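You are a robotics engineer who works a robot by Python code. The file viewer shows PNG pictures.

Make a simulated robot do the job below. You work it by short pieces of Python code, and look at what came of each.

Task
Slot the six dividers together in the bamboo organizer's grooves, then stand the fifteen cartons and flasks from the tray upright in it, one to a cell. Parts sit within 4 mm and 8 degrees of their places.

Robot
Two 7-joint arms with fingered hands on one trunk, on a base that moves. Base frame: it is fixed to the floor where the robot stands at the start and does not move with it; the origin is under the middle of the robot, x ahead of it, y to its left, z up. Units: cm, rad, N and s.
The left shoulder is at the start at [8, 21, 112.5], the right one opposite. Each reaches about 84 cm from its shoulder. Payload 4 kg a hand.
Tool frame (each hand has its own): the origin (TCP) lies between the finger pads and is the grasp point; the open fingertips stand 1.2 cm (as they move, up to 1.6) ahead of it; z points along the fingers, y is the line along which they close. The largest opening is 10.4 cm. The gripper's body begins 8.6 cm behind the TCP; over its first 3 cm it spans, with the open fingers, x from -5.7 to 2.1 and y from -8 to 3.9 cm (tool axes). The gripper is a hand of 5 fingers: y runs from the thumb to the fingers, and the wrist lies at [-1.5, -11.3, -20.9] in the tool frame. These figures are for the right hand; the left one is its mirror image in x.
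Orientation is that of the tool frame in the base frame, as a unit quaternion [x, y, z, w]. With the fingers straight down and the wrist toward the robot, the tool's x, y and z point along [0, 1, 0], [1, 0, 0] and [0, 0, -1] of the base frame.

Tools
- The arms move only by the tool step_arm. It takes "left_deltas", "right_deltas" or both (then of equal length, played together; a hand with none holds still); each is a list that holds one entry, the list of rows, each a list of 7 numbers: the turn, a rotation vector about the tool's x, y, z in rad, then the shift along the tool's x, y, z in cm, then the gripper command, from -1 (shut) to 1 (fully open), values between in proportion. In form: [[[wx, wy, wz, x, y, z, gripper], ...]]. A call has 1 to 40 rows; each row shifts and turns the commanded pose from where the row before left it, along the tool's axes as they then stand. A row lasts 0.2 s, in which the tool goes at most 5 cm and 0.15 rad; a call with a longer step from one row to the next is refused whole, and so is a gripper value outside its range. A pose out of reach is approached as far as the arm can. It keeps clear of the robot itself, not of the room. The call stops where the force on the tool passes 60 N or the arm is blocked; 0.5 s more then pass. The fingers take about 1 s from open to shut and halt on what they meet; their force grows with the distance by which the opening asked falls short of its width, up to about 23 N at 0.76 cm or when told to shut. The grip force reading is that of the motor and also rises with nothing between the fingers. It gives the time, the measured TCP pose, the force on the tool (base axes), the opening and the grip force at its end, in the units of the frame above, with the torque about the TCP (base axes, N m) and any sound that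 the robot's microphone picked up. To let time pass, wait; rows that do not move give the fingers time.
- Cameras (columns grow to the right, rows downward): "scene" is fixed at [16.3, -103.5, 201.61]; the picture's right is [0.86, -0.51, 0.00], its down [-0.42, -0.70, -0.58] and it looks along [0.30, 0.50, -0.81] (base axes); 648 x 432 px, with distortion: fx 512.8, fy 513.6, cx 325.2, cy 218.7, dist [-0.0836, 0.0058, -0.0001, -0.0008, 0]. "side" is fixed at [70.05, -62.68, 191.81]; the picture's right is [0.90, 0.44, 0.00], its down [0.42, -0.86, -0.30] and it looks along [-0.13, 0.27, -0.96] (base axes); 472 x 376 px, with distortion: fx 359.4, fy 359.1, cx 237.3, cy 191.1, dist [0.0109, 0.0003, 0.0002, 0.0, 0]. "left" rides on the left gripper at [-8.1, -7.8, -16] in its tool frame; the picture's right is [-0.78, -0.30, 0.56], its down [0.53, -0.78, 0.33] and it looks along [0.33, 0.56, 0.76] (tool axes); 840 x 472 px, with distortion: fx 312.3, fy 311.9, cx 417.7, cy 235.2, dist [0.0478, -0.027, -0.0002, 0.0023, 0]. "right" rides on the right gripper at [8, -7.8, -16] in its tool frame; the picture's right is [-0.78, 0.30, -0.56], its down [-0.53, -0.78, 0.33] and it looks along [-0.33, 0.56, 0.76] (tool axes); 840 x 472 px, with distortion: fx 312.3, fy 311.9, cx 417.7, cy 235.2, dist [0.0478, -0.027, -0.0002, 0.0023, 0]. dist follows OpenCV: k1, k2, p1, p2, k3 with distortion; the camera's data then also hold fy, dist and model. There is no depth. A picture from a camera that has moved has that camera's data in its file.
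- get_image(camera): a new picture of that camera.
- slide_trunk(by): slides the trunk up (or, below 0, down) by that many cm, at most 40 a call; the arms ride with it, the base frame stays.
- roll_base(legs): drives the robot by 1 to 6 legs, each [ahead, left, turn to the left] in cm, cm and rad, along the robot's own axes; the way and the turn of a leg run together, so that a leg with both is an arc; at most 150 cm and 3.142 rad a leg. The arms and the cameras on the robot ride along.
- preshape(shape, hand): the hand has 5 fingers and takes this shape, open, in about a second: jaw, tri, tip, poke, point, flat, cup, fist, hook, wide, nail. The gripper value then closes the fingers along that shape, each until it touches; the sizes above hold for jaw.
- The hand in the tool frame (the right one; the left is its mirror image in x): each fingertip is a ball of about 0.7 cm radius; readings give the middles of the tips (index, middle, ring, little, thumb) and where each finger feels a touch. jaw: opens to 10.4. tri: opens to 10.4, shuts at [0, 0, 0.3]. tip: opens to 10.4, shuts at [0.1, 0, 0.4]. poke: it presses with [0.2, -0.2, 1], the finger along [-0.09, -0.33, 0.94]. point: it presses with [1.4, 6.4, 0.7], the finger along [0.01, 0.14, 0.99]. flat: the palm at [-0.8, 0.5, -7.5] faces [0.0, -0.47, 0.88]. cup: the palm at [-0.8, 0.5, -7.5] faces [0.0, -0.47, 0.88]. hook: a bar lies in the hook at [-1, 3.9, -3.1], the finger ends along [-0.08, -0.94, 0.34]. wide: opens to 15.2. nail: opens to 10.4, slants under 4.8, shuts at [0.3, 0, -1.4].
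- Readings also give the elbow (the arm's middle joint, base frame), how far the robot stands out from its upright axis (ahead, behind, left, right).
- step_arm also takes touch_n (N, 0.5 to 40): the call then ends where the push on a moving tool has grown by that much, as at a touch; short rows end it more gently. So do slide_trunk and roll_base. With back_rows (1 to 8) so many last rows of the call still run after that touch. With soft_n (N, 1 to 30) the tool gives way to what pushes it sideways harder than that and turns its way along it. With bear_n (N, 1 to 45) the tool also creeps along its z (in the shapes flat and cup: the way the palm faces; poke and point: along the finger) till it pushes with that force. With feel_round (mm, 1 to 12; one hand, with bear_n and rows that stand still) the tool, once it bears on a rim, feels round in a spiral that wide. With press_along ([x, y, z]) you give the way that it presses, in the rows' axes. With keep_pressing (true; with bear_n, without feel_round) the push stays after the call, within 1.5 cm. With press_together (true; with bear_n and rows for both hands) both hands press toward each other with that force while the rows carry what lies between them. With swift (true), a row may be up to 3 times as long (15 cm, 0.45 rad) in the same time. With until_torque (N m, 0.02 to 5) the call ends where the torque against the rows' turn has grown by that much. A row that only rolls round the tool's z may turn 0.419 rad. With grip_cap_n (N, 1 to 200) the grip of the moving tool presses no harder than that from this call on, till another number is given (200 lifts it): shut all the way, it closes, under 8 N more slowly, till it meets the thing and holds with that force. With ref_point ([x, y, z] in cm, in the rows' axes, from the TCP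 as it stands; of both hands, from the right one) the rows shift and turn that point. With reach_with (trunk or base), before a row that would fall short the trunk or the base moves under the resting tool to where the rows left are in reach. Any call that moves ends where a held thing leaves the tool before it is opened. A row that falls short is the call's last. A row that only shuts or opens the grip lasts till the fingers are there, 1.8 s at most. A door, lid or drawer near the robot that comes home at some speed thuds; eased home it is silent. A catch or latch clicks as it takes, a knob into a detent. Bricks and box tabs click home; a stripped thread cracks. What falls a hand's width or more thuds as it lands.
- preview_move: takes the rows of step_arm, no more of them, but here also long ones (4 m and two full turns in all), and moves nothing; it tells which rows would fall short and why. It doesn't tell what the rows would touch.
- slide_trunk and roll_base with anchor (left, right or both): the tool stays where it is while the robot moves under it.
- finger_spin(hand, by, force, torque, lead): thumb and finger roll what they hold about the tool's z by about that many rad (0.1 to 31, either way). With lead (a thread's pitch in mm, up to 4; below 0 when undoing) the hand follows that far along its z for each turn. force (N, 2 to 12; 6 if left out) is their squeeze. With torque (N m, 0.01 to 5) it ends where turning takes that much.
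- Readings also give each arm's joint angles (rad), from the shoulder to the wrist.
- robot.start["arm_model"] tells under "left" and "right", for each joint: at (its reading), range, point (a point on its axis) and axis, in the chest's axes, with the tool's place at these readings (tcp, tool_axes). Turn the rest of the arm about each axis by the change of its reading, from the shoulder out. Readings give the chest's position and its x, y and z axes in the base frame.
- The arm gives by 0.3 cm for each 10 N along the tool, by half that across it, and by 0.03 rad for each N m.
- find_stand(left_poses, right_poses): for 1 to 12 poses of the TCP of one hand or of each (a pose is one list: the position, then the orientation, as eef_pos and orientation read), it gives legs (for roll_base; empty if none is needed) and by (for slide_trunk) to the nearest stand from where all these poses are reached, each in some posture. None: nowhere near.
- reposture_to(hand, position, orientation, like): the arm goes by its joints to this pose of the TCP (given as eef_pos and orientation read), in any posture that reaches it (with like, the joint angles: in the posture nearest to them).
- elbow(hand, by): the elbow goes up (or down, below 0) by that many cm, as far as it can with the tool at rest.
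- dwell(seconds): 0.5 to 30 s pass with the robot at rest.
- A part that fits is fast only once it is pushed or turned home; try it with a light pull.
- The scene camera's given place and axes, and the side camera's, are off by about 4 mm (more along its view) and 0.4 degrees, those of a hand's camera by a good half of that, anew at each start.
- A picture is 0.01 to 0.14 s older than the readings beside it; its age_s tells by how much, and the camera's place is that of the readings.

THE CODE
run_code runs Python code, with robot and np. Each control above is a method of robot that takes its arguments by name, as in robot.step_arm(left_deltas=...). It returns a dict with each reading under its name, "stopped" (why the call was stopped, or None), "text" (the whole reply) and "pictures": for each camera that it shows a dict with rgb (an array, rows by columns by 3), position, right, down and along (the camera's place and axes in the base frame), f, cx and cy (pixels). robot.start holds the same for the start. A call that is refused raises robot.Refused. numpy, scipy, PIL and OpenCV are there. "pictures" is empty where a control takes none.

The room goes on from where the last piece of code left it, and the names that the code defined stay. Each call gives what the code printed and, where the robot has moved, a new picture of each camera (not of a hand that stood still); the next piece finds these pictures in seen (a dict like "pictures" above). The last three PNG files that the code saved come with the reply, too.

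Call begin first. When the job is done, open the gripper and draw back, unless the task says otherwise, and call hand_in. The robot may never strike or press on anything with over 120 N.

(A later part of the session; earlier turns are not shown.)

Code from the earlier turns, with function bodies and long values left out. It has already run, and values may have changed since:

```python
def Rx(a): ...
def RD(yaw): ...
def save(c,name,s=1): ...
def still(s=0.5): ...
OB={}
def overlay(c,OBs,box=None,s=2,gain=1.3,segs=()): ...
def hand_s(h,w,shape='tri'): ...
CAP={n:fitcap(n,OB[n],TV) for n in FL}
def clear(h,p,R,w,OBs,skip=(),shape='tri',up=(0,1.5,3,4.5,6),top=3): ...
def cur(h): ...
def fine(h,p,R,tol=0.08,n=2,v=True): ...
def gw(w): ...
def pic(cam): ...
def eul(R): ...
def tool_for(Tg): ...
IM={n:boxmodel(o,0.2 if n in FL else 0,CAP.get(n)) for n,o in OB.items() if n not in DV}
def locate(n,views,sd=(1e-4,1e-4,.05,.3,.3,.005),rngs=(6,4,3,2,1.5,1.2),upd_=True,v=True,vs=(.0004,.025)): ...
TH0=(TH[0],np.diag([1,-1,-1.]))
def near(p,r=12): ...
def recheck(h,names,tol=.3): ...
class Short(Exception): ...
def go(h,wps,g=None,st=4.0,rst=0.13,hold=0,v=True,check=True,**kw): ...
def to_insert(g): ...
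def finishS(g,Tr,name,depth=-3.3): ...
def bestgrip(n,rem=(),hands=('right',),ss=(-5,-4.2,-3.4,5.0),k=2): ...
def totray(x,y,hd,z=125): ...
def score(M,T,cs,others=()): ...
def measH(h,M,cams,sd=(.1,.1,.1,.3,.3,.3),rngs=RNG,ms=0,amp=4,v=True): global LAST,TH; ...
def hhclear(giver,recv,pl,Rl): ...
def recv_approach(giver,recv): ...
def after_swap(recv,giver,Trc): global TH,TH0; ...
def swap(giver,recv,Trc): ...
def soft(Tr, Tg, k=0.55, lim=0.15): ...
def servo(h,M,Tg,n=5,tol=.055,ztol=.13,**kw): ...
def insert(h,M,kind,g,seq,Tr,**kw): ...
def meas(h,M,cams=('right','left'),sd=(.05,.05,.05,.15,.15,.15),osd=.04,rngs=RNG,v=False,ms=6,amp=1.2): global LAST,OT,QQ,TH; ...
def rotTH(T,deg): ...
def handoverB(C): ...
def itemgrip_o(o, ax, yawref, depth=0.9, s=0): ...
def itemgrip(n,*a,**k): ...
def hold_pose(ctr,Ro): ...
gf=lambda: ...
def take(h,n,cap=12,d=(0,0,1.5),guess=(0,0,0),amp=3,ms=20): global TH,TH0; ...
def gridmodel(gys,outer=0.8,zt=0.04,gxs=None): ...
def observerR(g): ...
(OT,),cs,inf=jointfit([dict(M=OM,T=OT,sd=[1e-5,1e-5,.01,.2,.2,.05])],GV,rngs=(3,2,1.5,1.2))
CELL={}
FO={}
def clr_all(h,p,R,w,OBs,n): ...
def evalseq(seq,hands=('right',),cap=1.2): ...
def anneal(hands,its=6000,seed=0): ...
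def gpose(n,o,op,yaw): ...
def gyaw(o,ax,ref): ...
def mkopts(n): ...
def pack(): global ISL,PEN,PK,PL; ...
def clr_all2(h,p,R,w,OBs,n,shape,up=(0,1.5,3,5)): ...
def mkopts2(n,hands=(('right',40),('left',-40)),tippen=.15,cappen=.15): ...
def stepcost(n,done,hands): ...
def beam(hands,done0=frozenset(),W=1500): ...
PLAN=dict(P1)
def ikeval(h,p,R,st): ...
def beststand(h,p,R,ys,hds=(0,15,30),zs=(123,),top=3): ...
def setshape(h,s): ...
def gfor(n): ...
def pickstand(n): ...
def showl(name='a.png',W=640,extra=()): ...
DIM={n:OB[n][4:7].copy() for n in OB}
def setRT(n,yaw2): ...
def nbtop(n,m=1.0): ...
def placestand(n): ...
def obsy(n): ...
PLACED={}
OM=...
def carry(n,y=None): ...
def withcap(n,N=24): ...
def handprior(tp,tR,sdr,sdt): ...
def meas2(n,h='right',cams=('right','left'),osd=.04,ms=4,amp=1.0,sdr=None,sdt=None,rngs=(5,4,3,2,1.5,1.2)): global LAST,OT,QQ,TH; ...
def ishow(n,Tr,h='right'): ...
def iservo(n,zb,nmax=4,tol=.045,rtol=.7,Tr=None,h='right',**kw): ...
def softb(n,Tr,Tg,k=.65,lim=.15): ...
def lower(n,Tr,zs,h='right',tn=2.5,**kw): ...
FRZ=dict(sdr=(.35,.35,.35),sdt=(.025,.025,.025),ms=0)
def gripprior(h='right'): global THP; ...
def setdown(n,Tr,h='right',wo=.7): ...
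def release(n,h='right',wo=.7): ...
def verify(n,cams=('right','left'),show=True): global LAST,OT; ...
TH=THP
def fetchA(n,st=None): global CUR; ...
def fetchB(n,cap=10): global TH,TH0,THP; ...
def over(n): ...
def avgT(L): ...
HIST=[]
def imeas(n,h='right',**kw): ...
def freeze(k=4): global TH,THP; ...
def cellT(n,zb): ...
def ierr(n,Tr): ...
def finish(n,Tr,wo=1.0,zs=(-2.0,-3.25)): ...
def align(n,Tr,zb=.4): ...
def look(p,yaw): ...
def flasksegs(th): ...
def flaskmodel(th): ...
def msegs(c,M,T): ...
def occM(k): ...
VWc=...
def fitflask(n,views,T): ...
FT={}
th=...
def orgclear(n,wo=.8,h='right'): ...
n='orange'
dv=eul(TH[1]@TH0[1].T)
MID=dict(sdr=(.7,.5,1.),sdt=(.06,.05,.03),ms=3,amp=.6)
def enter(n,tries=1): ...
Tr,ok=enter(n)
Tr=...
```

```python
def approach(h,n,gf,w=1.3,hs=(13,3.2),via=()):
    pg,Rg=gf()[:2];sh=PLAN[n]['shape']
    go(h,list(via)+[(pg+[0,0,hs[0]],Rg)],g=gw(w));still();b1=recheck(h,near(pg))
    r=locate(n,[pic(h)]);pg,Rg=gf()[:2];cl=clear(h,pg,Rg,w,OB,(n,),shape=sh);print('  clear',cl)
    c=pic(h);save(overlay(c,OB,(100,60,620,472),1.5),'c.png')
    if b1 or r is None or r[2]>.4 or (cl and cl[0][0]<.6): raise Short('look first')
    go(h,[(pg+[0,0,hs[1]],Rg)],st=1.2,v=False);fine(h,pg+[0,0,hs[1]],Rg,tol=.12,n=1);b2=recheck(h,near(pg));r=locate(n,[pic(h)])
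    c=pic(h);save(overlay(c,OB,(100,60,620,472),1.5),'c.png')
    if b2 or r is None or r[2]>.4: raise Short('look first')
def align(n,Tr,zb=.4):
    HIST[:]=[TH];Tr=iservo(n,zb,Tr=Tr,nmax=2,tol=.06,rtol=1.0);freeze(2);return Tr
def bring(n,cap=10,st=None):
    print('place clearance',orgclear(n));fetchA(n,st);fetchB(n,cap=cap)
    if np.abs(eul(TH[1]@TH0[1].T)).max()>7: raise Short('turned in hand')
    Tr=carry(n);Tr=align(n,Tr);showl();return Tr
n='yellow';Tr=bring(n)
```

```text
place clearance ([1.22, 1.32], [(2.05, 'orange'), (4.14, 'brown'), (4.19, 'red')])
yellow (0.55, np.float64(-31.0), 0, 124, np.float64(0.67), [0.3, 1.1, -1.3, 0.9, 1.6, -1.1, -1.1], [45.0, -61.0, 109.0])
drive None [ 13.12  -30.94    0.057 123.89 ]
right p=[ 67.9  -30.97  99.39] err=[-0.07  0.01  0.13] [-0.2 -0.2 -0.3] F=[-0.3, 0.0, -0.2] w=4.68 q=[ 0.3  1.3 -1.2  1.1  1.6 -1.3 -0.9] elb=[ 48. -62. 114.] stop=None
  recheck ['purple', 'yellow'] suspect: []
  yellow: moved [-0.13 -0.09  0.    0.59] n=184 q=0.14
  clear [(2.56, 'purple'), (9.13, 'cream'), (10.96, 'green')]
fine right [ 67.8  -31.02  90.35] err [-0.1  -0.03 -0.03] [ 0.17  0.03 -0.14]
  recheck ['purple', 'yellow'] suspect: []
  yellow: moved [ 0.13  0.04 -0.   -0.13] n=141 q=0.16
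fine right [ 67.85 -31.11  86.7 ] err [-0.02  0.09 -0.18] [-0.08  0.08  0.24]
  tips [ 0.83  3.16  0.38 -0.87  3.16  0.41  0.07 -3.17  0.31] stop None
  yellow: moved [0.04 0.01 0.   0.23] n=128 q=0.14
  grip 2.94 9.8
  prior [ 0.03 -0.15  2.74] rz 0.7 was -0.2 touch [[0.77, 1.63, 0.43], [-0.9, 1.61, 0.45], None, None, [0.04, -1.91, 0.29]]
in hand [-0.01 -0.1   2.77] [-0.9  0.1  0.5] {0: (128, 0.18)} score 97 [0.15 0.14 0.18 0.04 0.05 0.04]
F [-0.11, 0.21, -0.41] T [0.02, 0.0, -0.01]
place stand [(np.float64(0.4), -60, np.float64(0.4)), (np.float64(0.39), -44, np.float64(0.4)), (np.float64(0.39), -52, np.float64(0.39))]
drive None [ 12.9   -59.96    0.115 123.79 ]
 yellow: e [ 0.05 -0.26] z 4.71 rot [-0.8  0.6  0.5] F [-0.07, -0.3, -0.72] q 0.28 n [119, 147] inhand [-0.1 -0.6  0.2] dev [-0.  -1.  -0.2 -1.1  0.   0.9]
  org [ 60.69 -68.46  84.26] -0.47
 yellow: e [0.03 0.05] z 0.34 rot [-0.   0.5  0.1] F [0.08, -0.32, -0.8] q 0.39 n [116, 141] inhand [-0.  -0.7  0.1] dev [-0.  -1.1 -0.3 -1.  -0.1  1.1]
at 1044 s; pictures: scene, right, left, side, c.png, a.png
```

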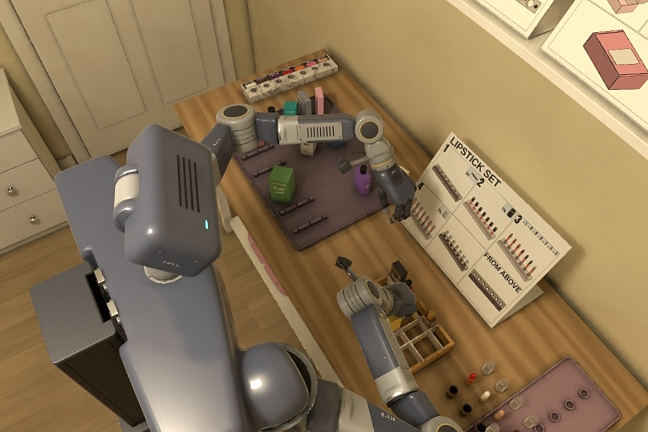

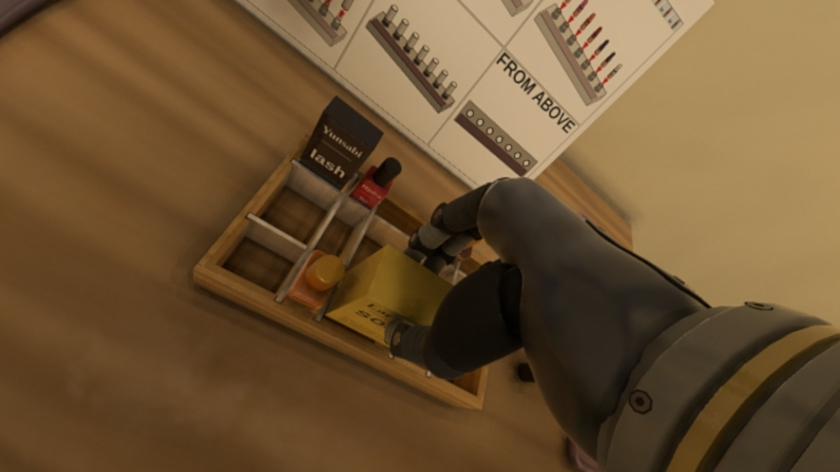

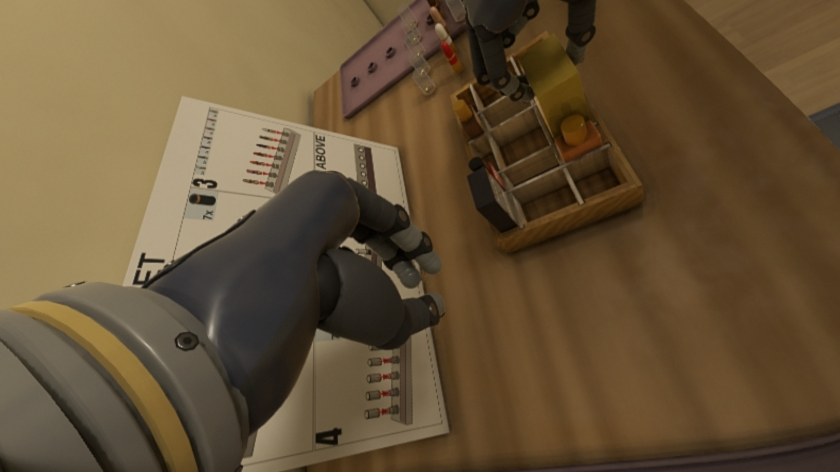

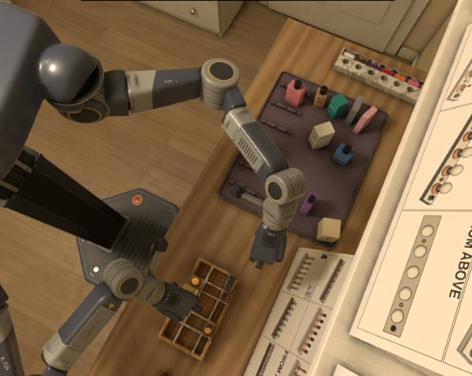

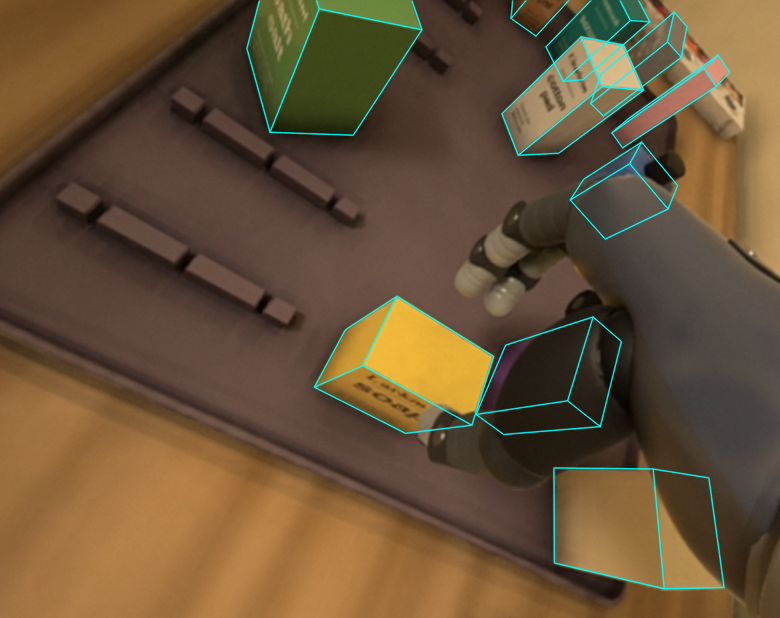

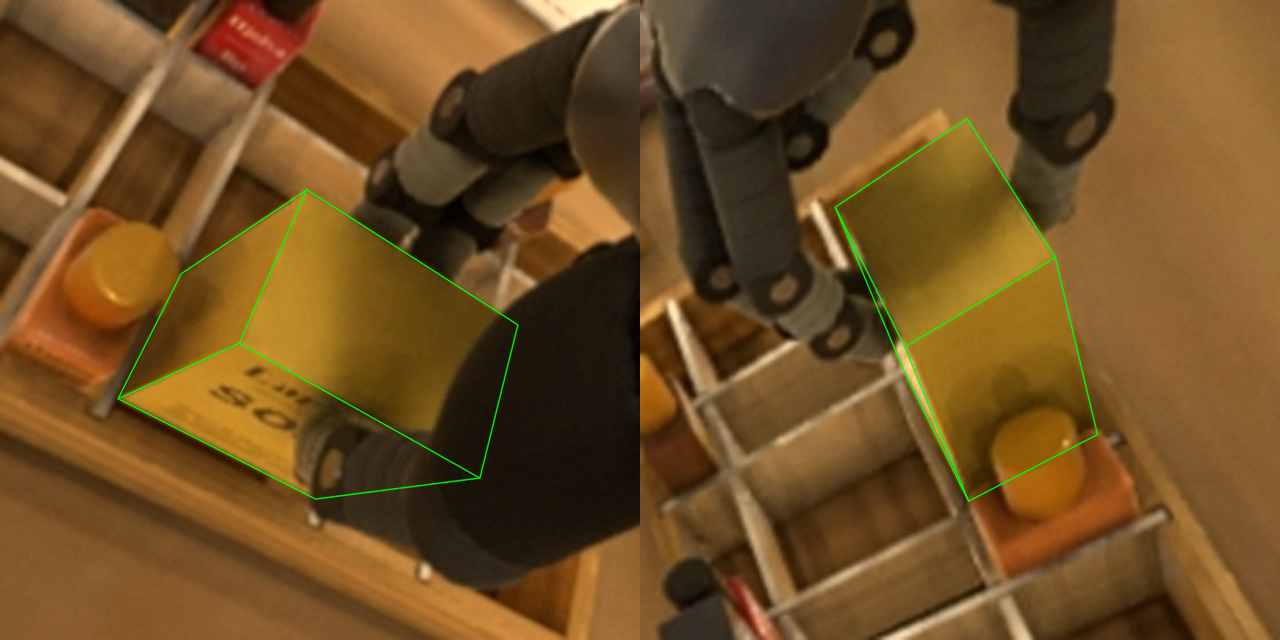

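```python
def align(n,Tr,zb=.4):
    HIST[:]=[TH];t=nbtop(n,1.0)
    if t>.5: Tr=iservo(n,t+.6,Tr=Tr,nmax=3,tol=.08,rtol=.8)
    Tr=iservo(n,zb,Tr=Tr,nmax=2,tol=.06,rtol=1.0);freeze(2);return Tr
Tr,ok=enter(n)
if ok: freeze(1);Tr=finish(n,Tr)
```

```text
yellow: e [0.03 0.01] z 0.34 rot [-0.7  0.8 -0.1] F [0.26, -0.13, -1.02] q 0.36 n [120, 141] inhand [ 0.3 -1.3  0.4] dev [ 0.5 -1.4  0.2  0.4  0.7  0.2]
 yellow: e [ 0.02 -0.07] z 0.25 rot [-0.6  0.3 -0.3] F [0.27, 0.02, -0.7] q 0.39 n [117, 137] inhand [ 0.4 -1.4  0.5] dev [ 0.4 -0.1  0.3 -0.2  0.2 -0.2]
 yellow: e [ 0.   -0.03] z 0.31 rot [-0.4  0.2  0.2] F [0.04, 0.26, -0.64] q 0.39 n [122, 139] inhand [ 0.4 -1.5  0.6] dev [ 0.3 -0.6  0.5 -0.1  0.  -0.3]
 yellow: e [ 0.03 -0.04] z -0.58 rot [-0.2  0.2  0.4] F [0.19, 0.0, -0.47] q 0.43 n [84, 107] inhand [ 0.5 -1.5  0.3] dev [ 0.6 -0.3 -0.2  0.2  0.1 -0. ]
 yellow: e [-0.06  0.08] z -1.97 rot [ 0.2 -0.  -0. ] F [-0.04, -0.21, -0.66] q 0.59 n [68, 101] inhand [ 0.5 -1.4  0.3] dev [-0.1  0.2 -0.1  0.  -0.8 -0.1]
 yellow: e [-0.07  0.06] z -3.23 rot [0.4 0.  0. ] F [0.43, 0.32, -0.75] q 0.33 n [59, 92] inhand [ 0.5 -1.3  0.3] dev [-0.1  0.8 -0.3 -0.2 -0.9  0. ]
  down: stopped in row 5 (right hand): the force on the tool changed by as much as was asked; the commanded pose now lies on the row's line, as far along as the tool got [-0.2, -0.48, -0.47]
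 yellow: e [-0.08  0.05] z -3.63 rot [ 0.3 -0.   0. ] F [-0.2, -0.48, -0.47] q 0.23 n [52, 79] inhand [ 0.4 -1.2  0.2] dev [-0.3  0.6 -0.2  0.4 -1.  -0.2]
  opened 2.97 -> 4.59 None [-0.01, 0.16, -0.08]
PLACED yellow: e [-0.07  0.02] z -3.58 rot [-0.1 -0.2  0.1] org [ 60.65 -68.5   84.25] -0.48 {0: (466, 0.2), 1: (577, 0.21), 100: (89, 0.22), 101: (102, 0.12)}
at 1060 s; pictures: scene, right, side, a.png
```

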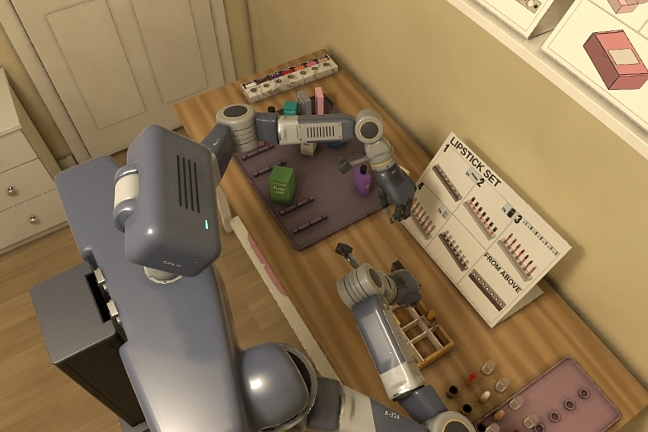

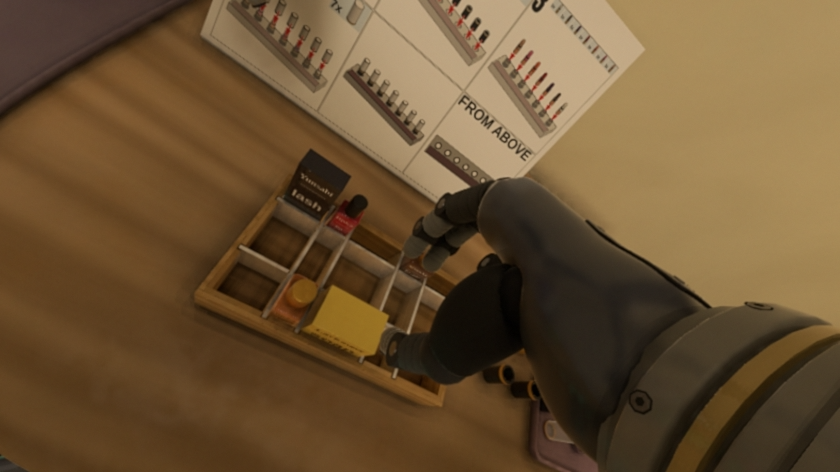

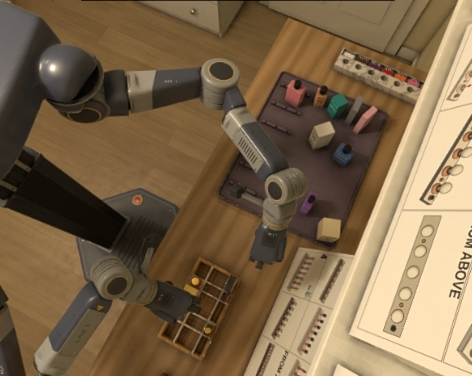

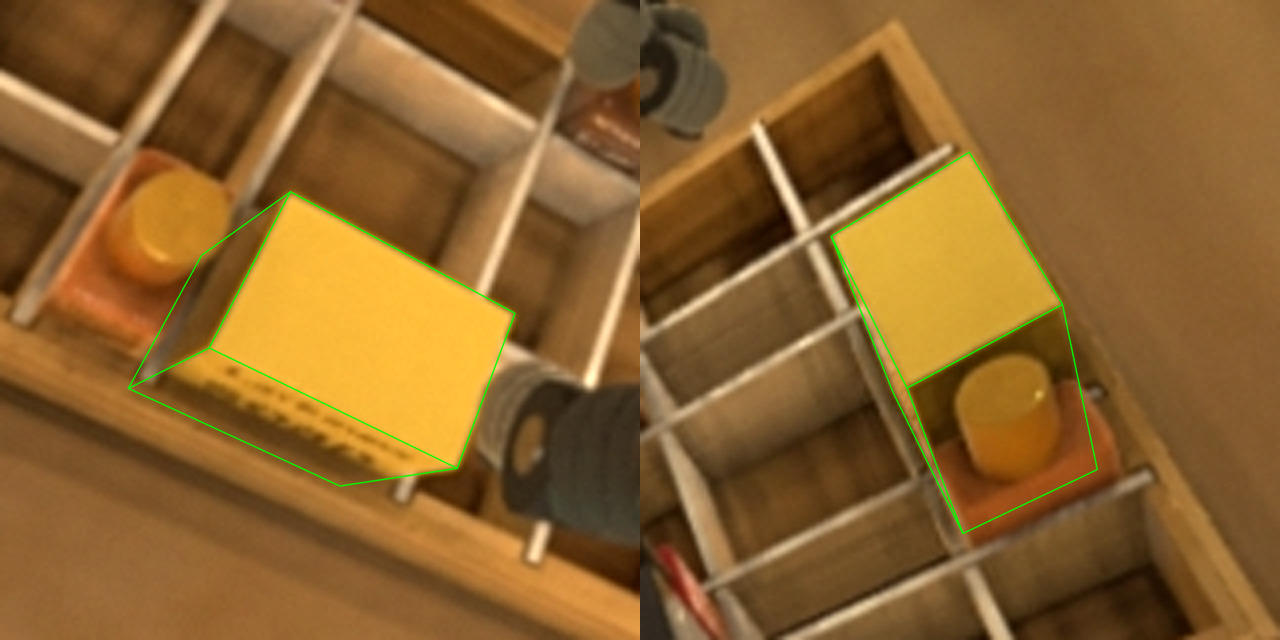

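```python
n='tan';print(orgclear(n));fetchA(n)
```

```text
([1.3, 1.38], [(0.95, 'yellow'), (2.88, 'brown'), (6.93, 'orange')])
tan (np.float64(0.54), np.float64(9.0), 0, 124, np.float64(0.59), [0.2, 1.1, -1.3, 0.9, 1.7, -1.3, -1.4], [46.0, -20.0, 110.0])
drive None [ 13.37    9.38   -0.057 123.54 ]
right p=[65.67  9.19 99.55] err=[-0.09 -0.1   0.04] [-0.3 -0.  -0.2] F=[-0.6, -0.1, -0.2] w=4.86 q=[ 0.3  1.3 -1.2  1.   1.7 -1.5 -1.2] elb=[ 48. -21. 115.] stop=None
  recheck ['teal', 'grey', 'tan', 'rose'] suspect: []
  tan: moved [0.01 0.06 0.   0.42] n=107 q=0.11
  clear [(1.4, 'teal'), (5.18, 'rose'), (6.11, 'grey')]
fine right [65.5   9.12 90.43] err [ 0.09  0.03 -0.04] [0.01 0.09 0.29]
  recheck ['teal', 'grey', 'tan', 'rose'] suspect: []
  tan: moved [-0.08 -0.03  0.   -0.01] n=90 q=0.15
at 1077 s; pictures: scene, right, left, side, c.png
```

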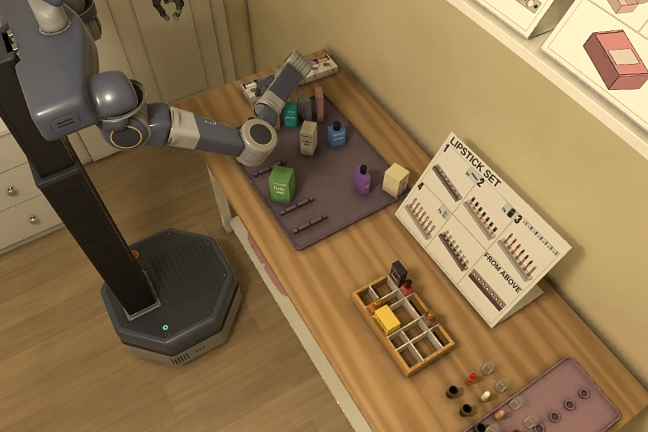

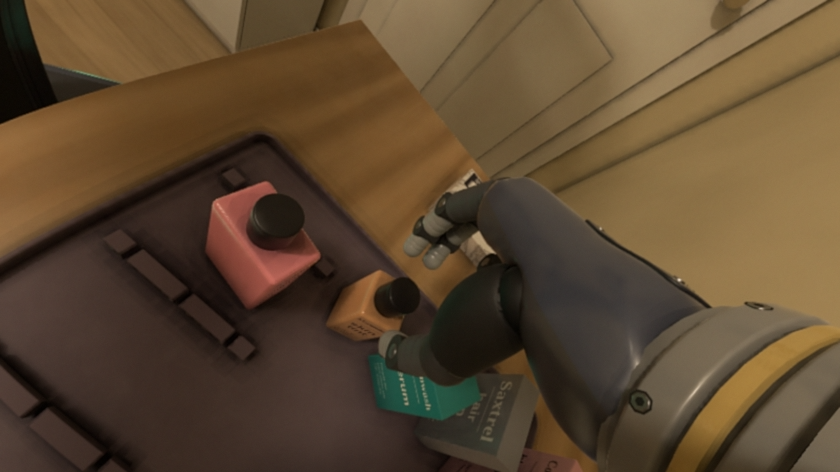

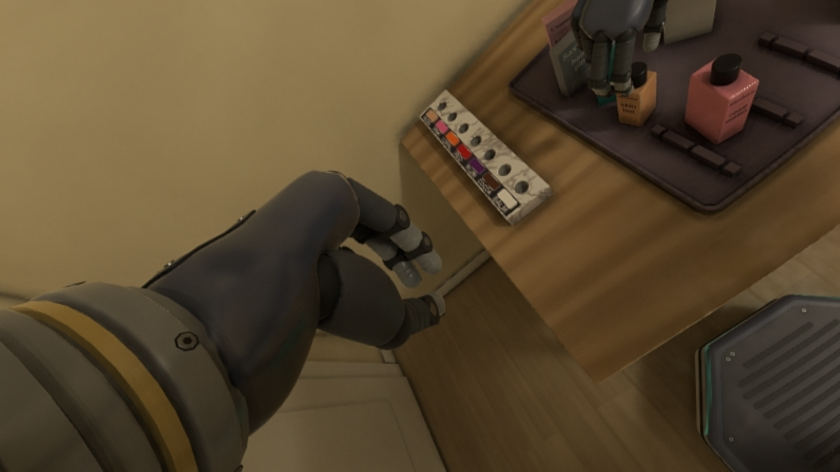

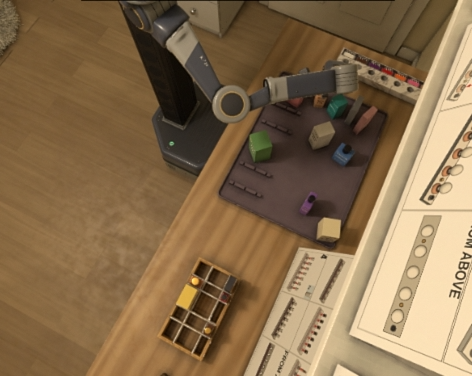

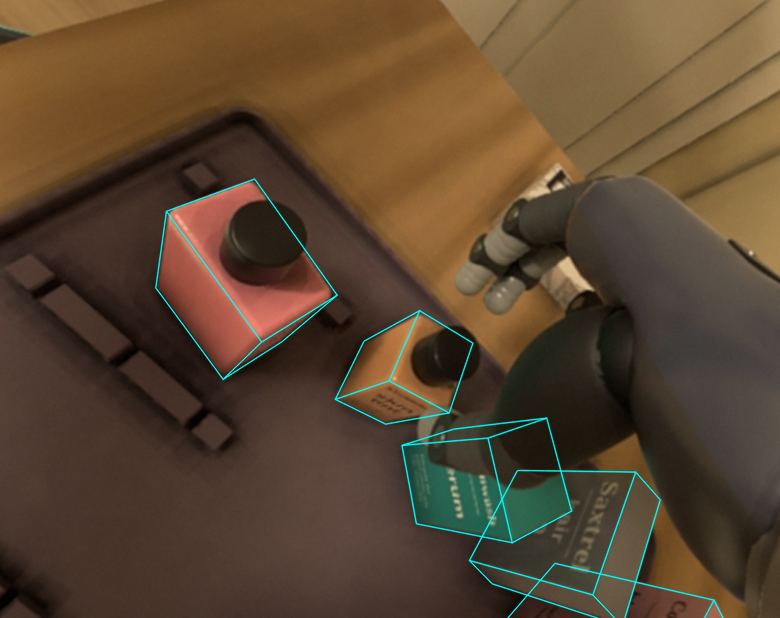

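```python
def align(n,Tr,zb=.4):
    HIST[:]=[TH];t=nbtop(n,1.0)
    if t>.5:
        Tr=iservo(n,t+.6,Tr=Tr,nmax=3,tol=.08,rtol=.8);freeze(2);showl('b.png')
        Tr=iservo(n,zb,Tr=Tr,nmax=2,tol=.06,rtol=1.0,**MID);freeze(2)
    else: Tr=iservo(n,zb,Tr=Tr,nmax=2,tol=.06,rtol=1.0);freeze(2)
    return Tr
def bring2(n,cap=10,y=None):
    fetchB(n,cap=cap);recheck('right',[k for k in near(cur('right')[0]) if k!=n])
    if np.abs(eul(TH[1]@TH0[1].T)).max()>7: raise Short('turned in hand')
    Tr=carry(n,y);Tr=align(n,Tr);showl();return Tr
Tr=bring2(n)
```

```text
fine right [65.48  9.02 86.52] err [0.04 0.1  0.07] [-0.13 -0.02  0.16]
  tips [ 0.89  3.07  0.44 -0.95  3.21  0.45 -0.07 -3.2   0.33] stop None
  tan: moved [ 0.03 -0.01  0.    0.14] n=63 q=0.13
  grip 3.12 10.0
  prior [-0.07 -0.02  2.53] rz 1.0 was -0.2 touch [[0.9, 1.81, 0.37], [-0.77, 1.78, 0.39], None, None, [-0.04, -1.82, 0.25]]
in hand [-0.12 -0.06  2.54] [ 0.7 -0.9 -0.3] {0: (67, 0.09)} score 55 [0.27 0.17 0.64 0.04 0.05 0.04]
F [0.11, 0.13, -0.9] T [0.02, 0.01, 0.0]
  recheck ['teal', 'grey', 'rose'] suspect: []
place stand [(np.float64(0.39), -48, np.float64(0.4)), (np.float64(0.39), -56, np.float64(0.39)), (np.float64(0.39), -60, np.float64(0.39))]
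drive None [ 12.71 -48.75  -0.   123.56]
 tan: e [0.16 0.16] z 6.34 rot [ 0.5 -0.5 -0.7] F [-0.04, -0.34, -0.49] q 0.35 n [65, 57] inhand [ 0.4 -0.4  0.1] dev [ 0.3 -0.6 -0.4  0.2 -0.5  1. ]
  org [ 60.64 -68.6   84.25] -0.47
 tan: e [-0.05 -0.  ] z 3.96 rot [-0.   0.   0.4] F [0.32, 0.38, -0.49] q 0.27 n [60, 74] inhand [ 0.5 -0.4 -0.6] dev [ 0.3 -0.7 -0.6 -0.2 -0.5  1.1]
 tan: e [-0.01  0.01] z 0.48 rot [ 0.1 -0.1  0.7] F [0.31, -0.15, -0.56] q 0.28 n [43, 66] inhand [ 0.4 -0.4 -0.8] dev [-0.  -0.  -0.5 -0.3 -0.4  0. ]
at 1106 s; pictures: scene, right, left, side, b.png, a.png
```

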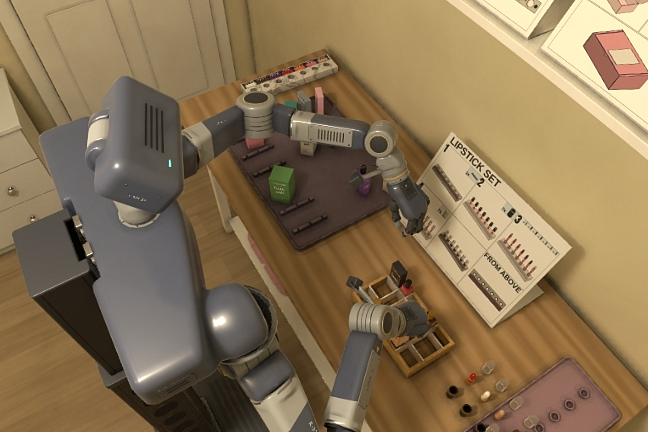

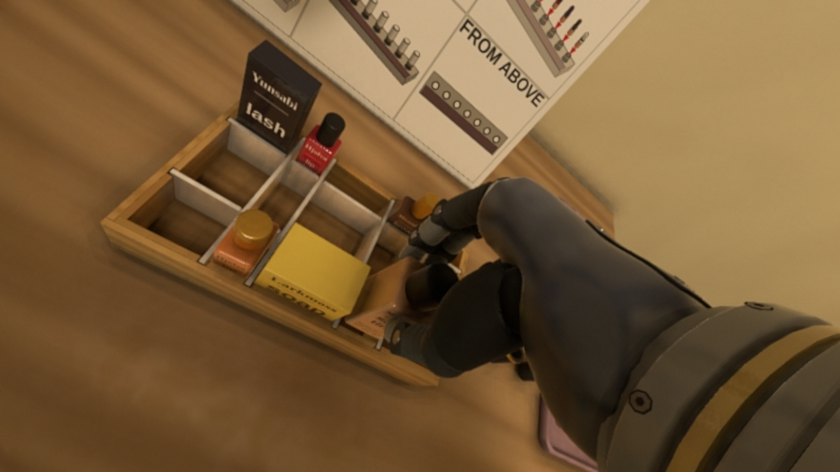

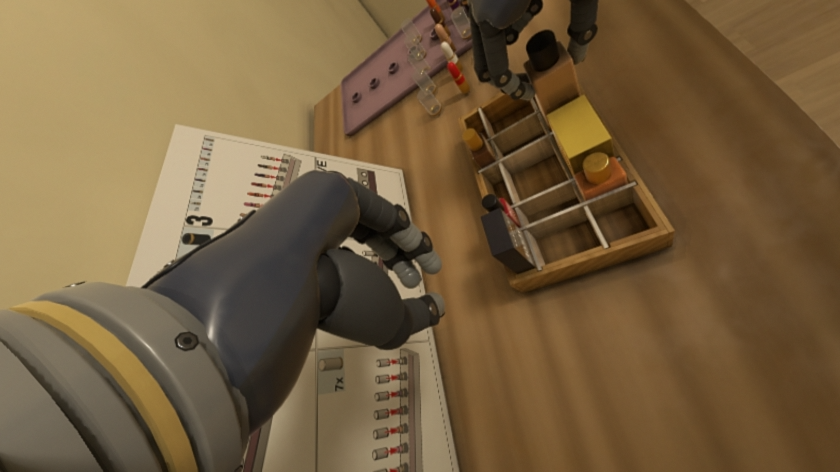

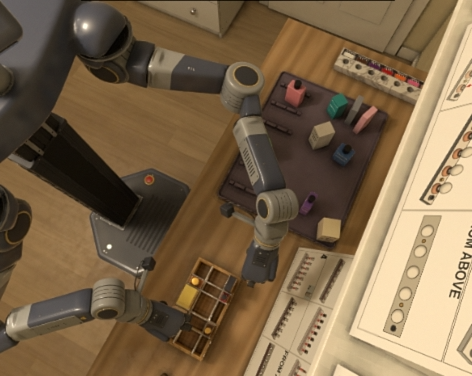

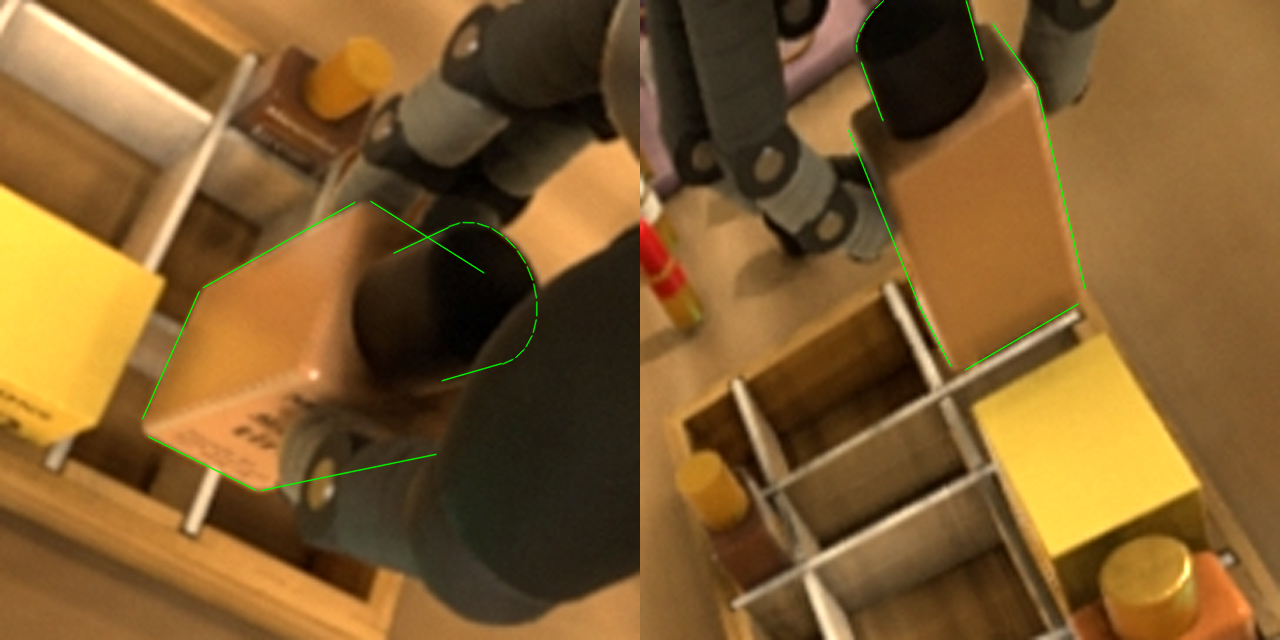

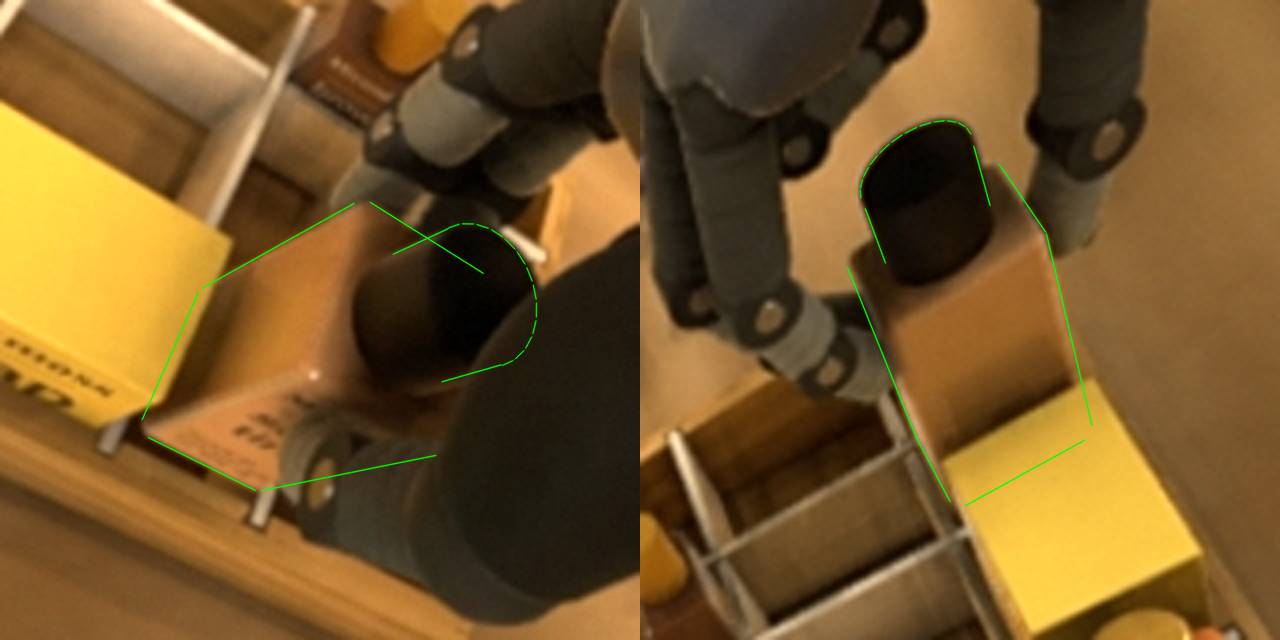

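```python
Tr,ok=enter(n)
if ok: freeze(1);Tr=finish(n,Tr)
```

```text
tan: e [-0.01  0.01] z 0.48 rot [ 0.4 -0.1  0.9] F [-0.42, 0.12, -0.9] q 0.2 n [43, 66] inhand [ 0.4 -0.2 -1. ] dev [-0.1  0.5 -0.3 -0.3 -0.2 -0. ]
 tan: e [-0.07  0.03] z 0.29 rot [0.4 0.  0.4] F [0.22, -0.33, -0.62] q 0.23 n [43, 62] inhand [ 0.4 -0.1 -1. ] dev [ 0.2  0.1 -0.2 -0.1  0.4  0.2]
 tan: e [ 0.04 -0.02] z 0.31 rot [-0.1 -0.2 -0.1] F [0.07, 0.03, -0.94] q 0.23 n [49, 66] inhand [ 0.3 -0.1 -1. ] dev [-0.1  0.3 -0.1 -0.1 -0.1  0.1]
 tan: e [ 0.07 -0.03] z -0.58 rot [-0.2 -0.2 -0.1] F [-0.17, 0.33, -0.96] q 0.42 n [29, 50] inhand [ 0.4 -0.1 -1. ] dev [ 0.   0.2 -0.2 -0.2  0.2 -0.2]
 tan: e [-0.11 -0.02] z -2.04 rot [ 0.1  0.3 -0.1] F [0.29, -0.01, -0.62] q 0.45 n [23, 49] inhand [ 0.3 -0.1 -1. ] dev [-0.5 -0.1 -0.1  0.1  0.3  0.1]
 tan: e [ 0.01 -0.  ] z -3.17 rot [-0.1 -0.1 -0.1] F [-0.42, -0.33, -0.7] q 0.56 n [19, 35] inhand [ 0.4 -0.1 -1. ] dev [-0.   0.  -0.  -0.   0.2 -0.1]
  down: stopped in row 5 (right hand): the force on the tool changed by as much as was asked; the commanded pose now lies on the row's line, as far along as the tool got [0.22, -0.11, -0.48]
 tan: e [ 0.04 -0.01] z -3.57 rot [-0.  -0.2 -0.1] F [0.22, -0.11, -0.48] q 0.4 n [19, 33] inhand [ 0.3  0.  -1. ] dev [-0.3  0.4 -0.  -0.4  0.  -0.4]
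  opened 3.18 -> 4.57 None [-0.11, 0.05, -0.18]
PLACED tan: e [ 0.04 -0.  ] z -3.54 rot [ 0.2 -0.3 -0.2] org [ 60.65 -68.54  84.23] -0.44 {0: (599, 0.26), 1: (552, 0.17), 100: (53, 0.21), 101: (47, 0.15)}
at 1122 s; pictures: scene, right, side, a.png
```

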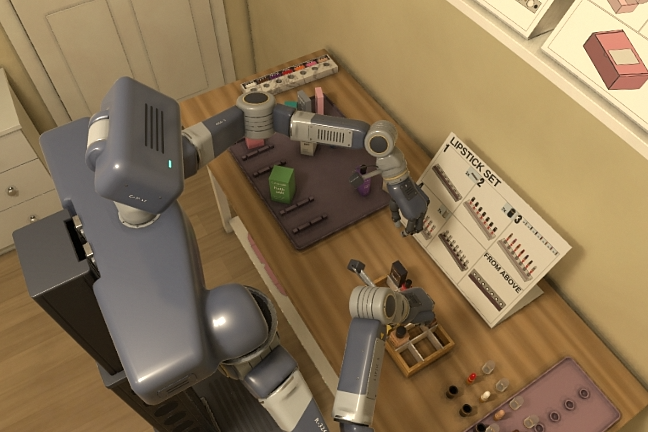

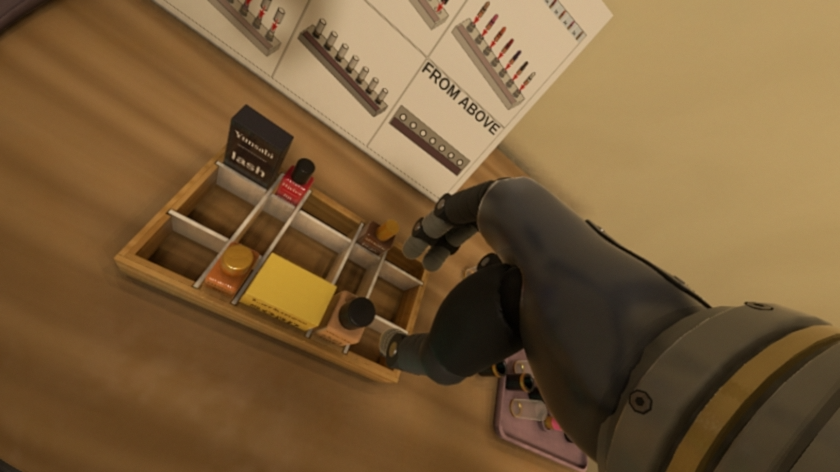

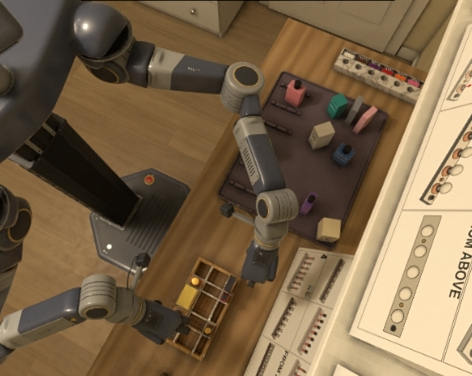

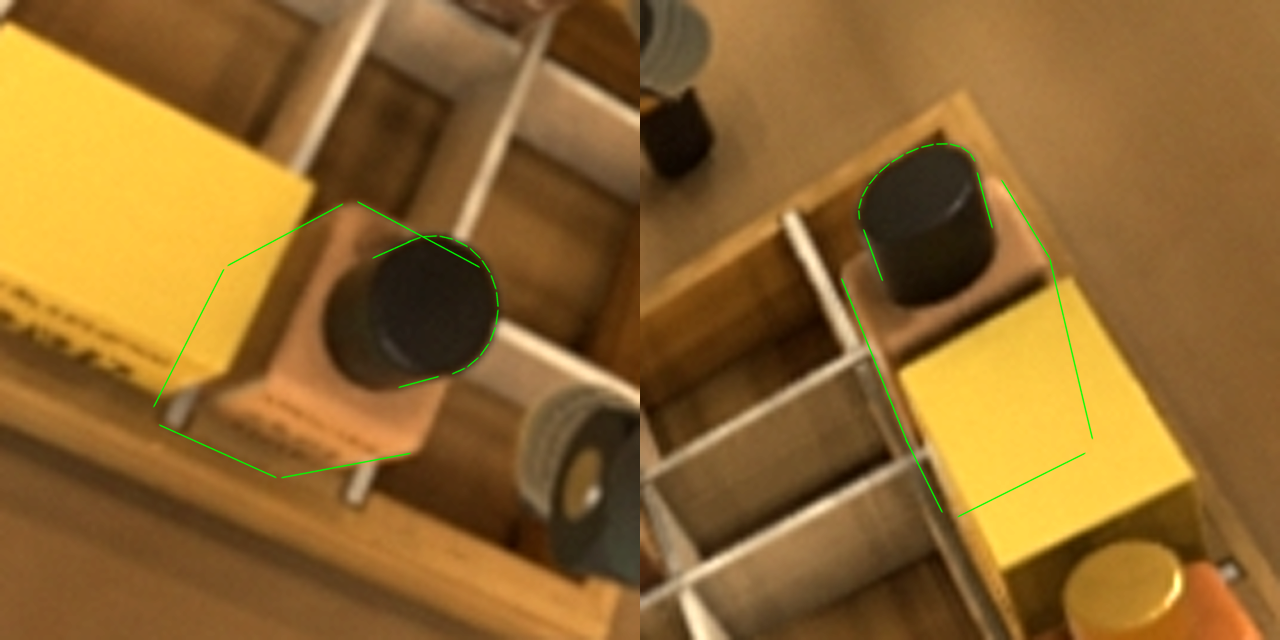

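```python
def obspose(n):
    yo=obsy(n);cx=CELL[n][0]
    return np.array([67.5+.3*cx,yo+1,100.]),RD(-80)@Rx(-6)
def over(n):
    h='right';op=PLAN[n];setRT(n,op['yaw2'])
    zb=max(nbtop(n,3)+3.0,4)
    pt,Rt=tool_for(cellT(n,zb));go(h,[(np.r_[pt[:2],max(pt[2],105)],Rt)],rst=.1,st=3,v=False)
    po,Ro=obspose(n);go('left',[(np.array([58,max(-32,po[1]+12),106]),RD(-50)),(po,Ro)],v=False)
    go(h,[(pt,Rt)],st=2,v=False)
    Tr=imeas(n,osd=.25,ms=8,amp=1.5);print('  org',OT[0].round(2),eul(OT[1])[2].round(2));showl();return Tr
print((RD(-80)@Rx(-6))[:,2])
n='blue';print(orgclear(n));fetchA(n);Tr=bring2(n)
```

```text
[ 0.018 -0.103 -0.995]
([0.98, 1.1], [(1.66, 'tan'), (3.99, 'brown'), (5.21, 'yellow')])
blue (0.49, np.float64(-7.0), 30, 124, np.float64(0.65), [1.0, 1.0, -1.3, 1.0, 1.5, -1.1, -1.0], [53.0, -34.0, 109.0])
drive None [ 13.64   -6.96   29.794 123.34 ]
trunk None 123.74
right p=[79.86 -7.03 99.21] err=[0.15 0.06 0.03] [0.1 0.1 0.1] F=[-0.8, -0.1, 0.1] w=4.81 q=[ 1.   1.2 -1.2  1.2  1.6 -1.3 -0.8] elb=[ 55. -36. 114.] stop=None
  recheck ['white', 'blue'] suspect: []
  blue: moved [-0.06 -0.    0.    0.02] n=119 q=0.12
  clear [(4.42, 'white'), (5.04, 'pinkbox'), (7.21, 'grey')]
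fine right [79.89 -7.01 89.98] err [0.07 0.04 0.06] [-0.18  0.21  0.21]
  recheck ['white', 'blue'] suspect: []
  blue: moved [ 0.07 -0.07  0.    0.17] n=92 q=0.14
fine right [79.93 -6.94 86.32] err [ 0.1  -0.11 -0.08] [-0.15  0.06 -0.15]
  tips [ 0.98  3.09  0.46 -0.88  3.24  0.4  -0.02 -3.12  0.3 ] stop None
  blue: moved [-0.06  0.1   0.    0.42] n=67 q=0.2
  grip 3.01 9.8
  prior [-0.12 -0.03  2.5 ] rz 3.1 was 0.2 touch [[1.02, 1.82, 0.39], [-0.84, 1.72, 0.42], None, None, [0.02, -1.81, 0.37]]
in hand [-0.04 -0.08  2.52] [0.3 0.4 1.1] {0: (71, 0.12)} score 57 [0.2  0.28 0.47 0.05 0.05 0.04]
F [-0.33, 0.01, -0.67] T [-0.04, 0.06, 0.02]
  recheck ['white'] suspect: []
place stand [(np.float64(0.39), -52, np.float64(0.41)), (np.float64(0.39), -56, np.float64(0.39)), (np.float64(0.39), -60, np.float64(0.39))]
drive None [ 12.59  -52.17   -0.458 124.02 ]
 blue: e [-0.07 -0.06] z 6.41 rot [-0.2  0.2 -0.9] F [0.14, 0.41, -1.02] q 0.32 n [64, 98] inhand [0.6 0.1 1.7] dev [ 0.4  0.2 -0.2  1.3 -0.3  1.4]
  org [ 60.65 -68.53  84.23] -0.42
 blue: e [-0.1  -0.07] z 4.03 rot [-1.1  0.9  1.4] F [-0.11, -0.21, -0.8] q 0.38 n [66, 86] inhand [ 1.2 -0.8  0.4] dev [ 0.8 -1.3 -0.7  0.8 -0.5  0.9]
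 blue: e [-0.08  0.05] z 4.11 rot [ 0.6 -0.2  0.1] F [0.43, 0.09, -1.44] q 0.31 n [68, 87] inhand [ 0.8 -0.5  0.3] dev [ 0.5 -0.8 -0.8  0.8 -0.7  0.8]
 blue: e [-0.04  0.01] z 0.34 rot [-0.1 -0.1  0. ] F [0.59, -0.11, -1.25] q 0.36 n [51, 70] inhand [ 0.9 -0.4  0.3] dev [-0.2  0.4 -0.   0.1 -0.5 -0.2]
at 1171 s; pictures: scene, right, left, side, c.png, b.png, a.png
```

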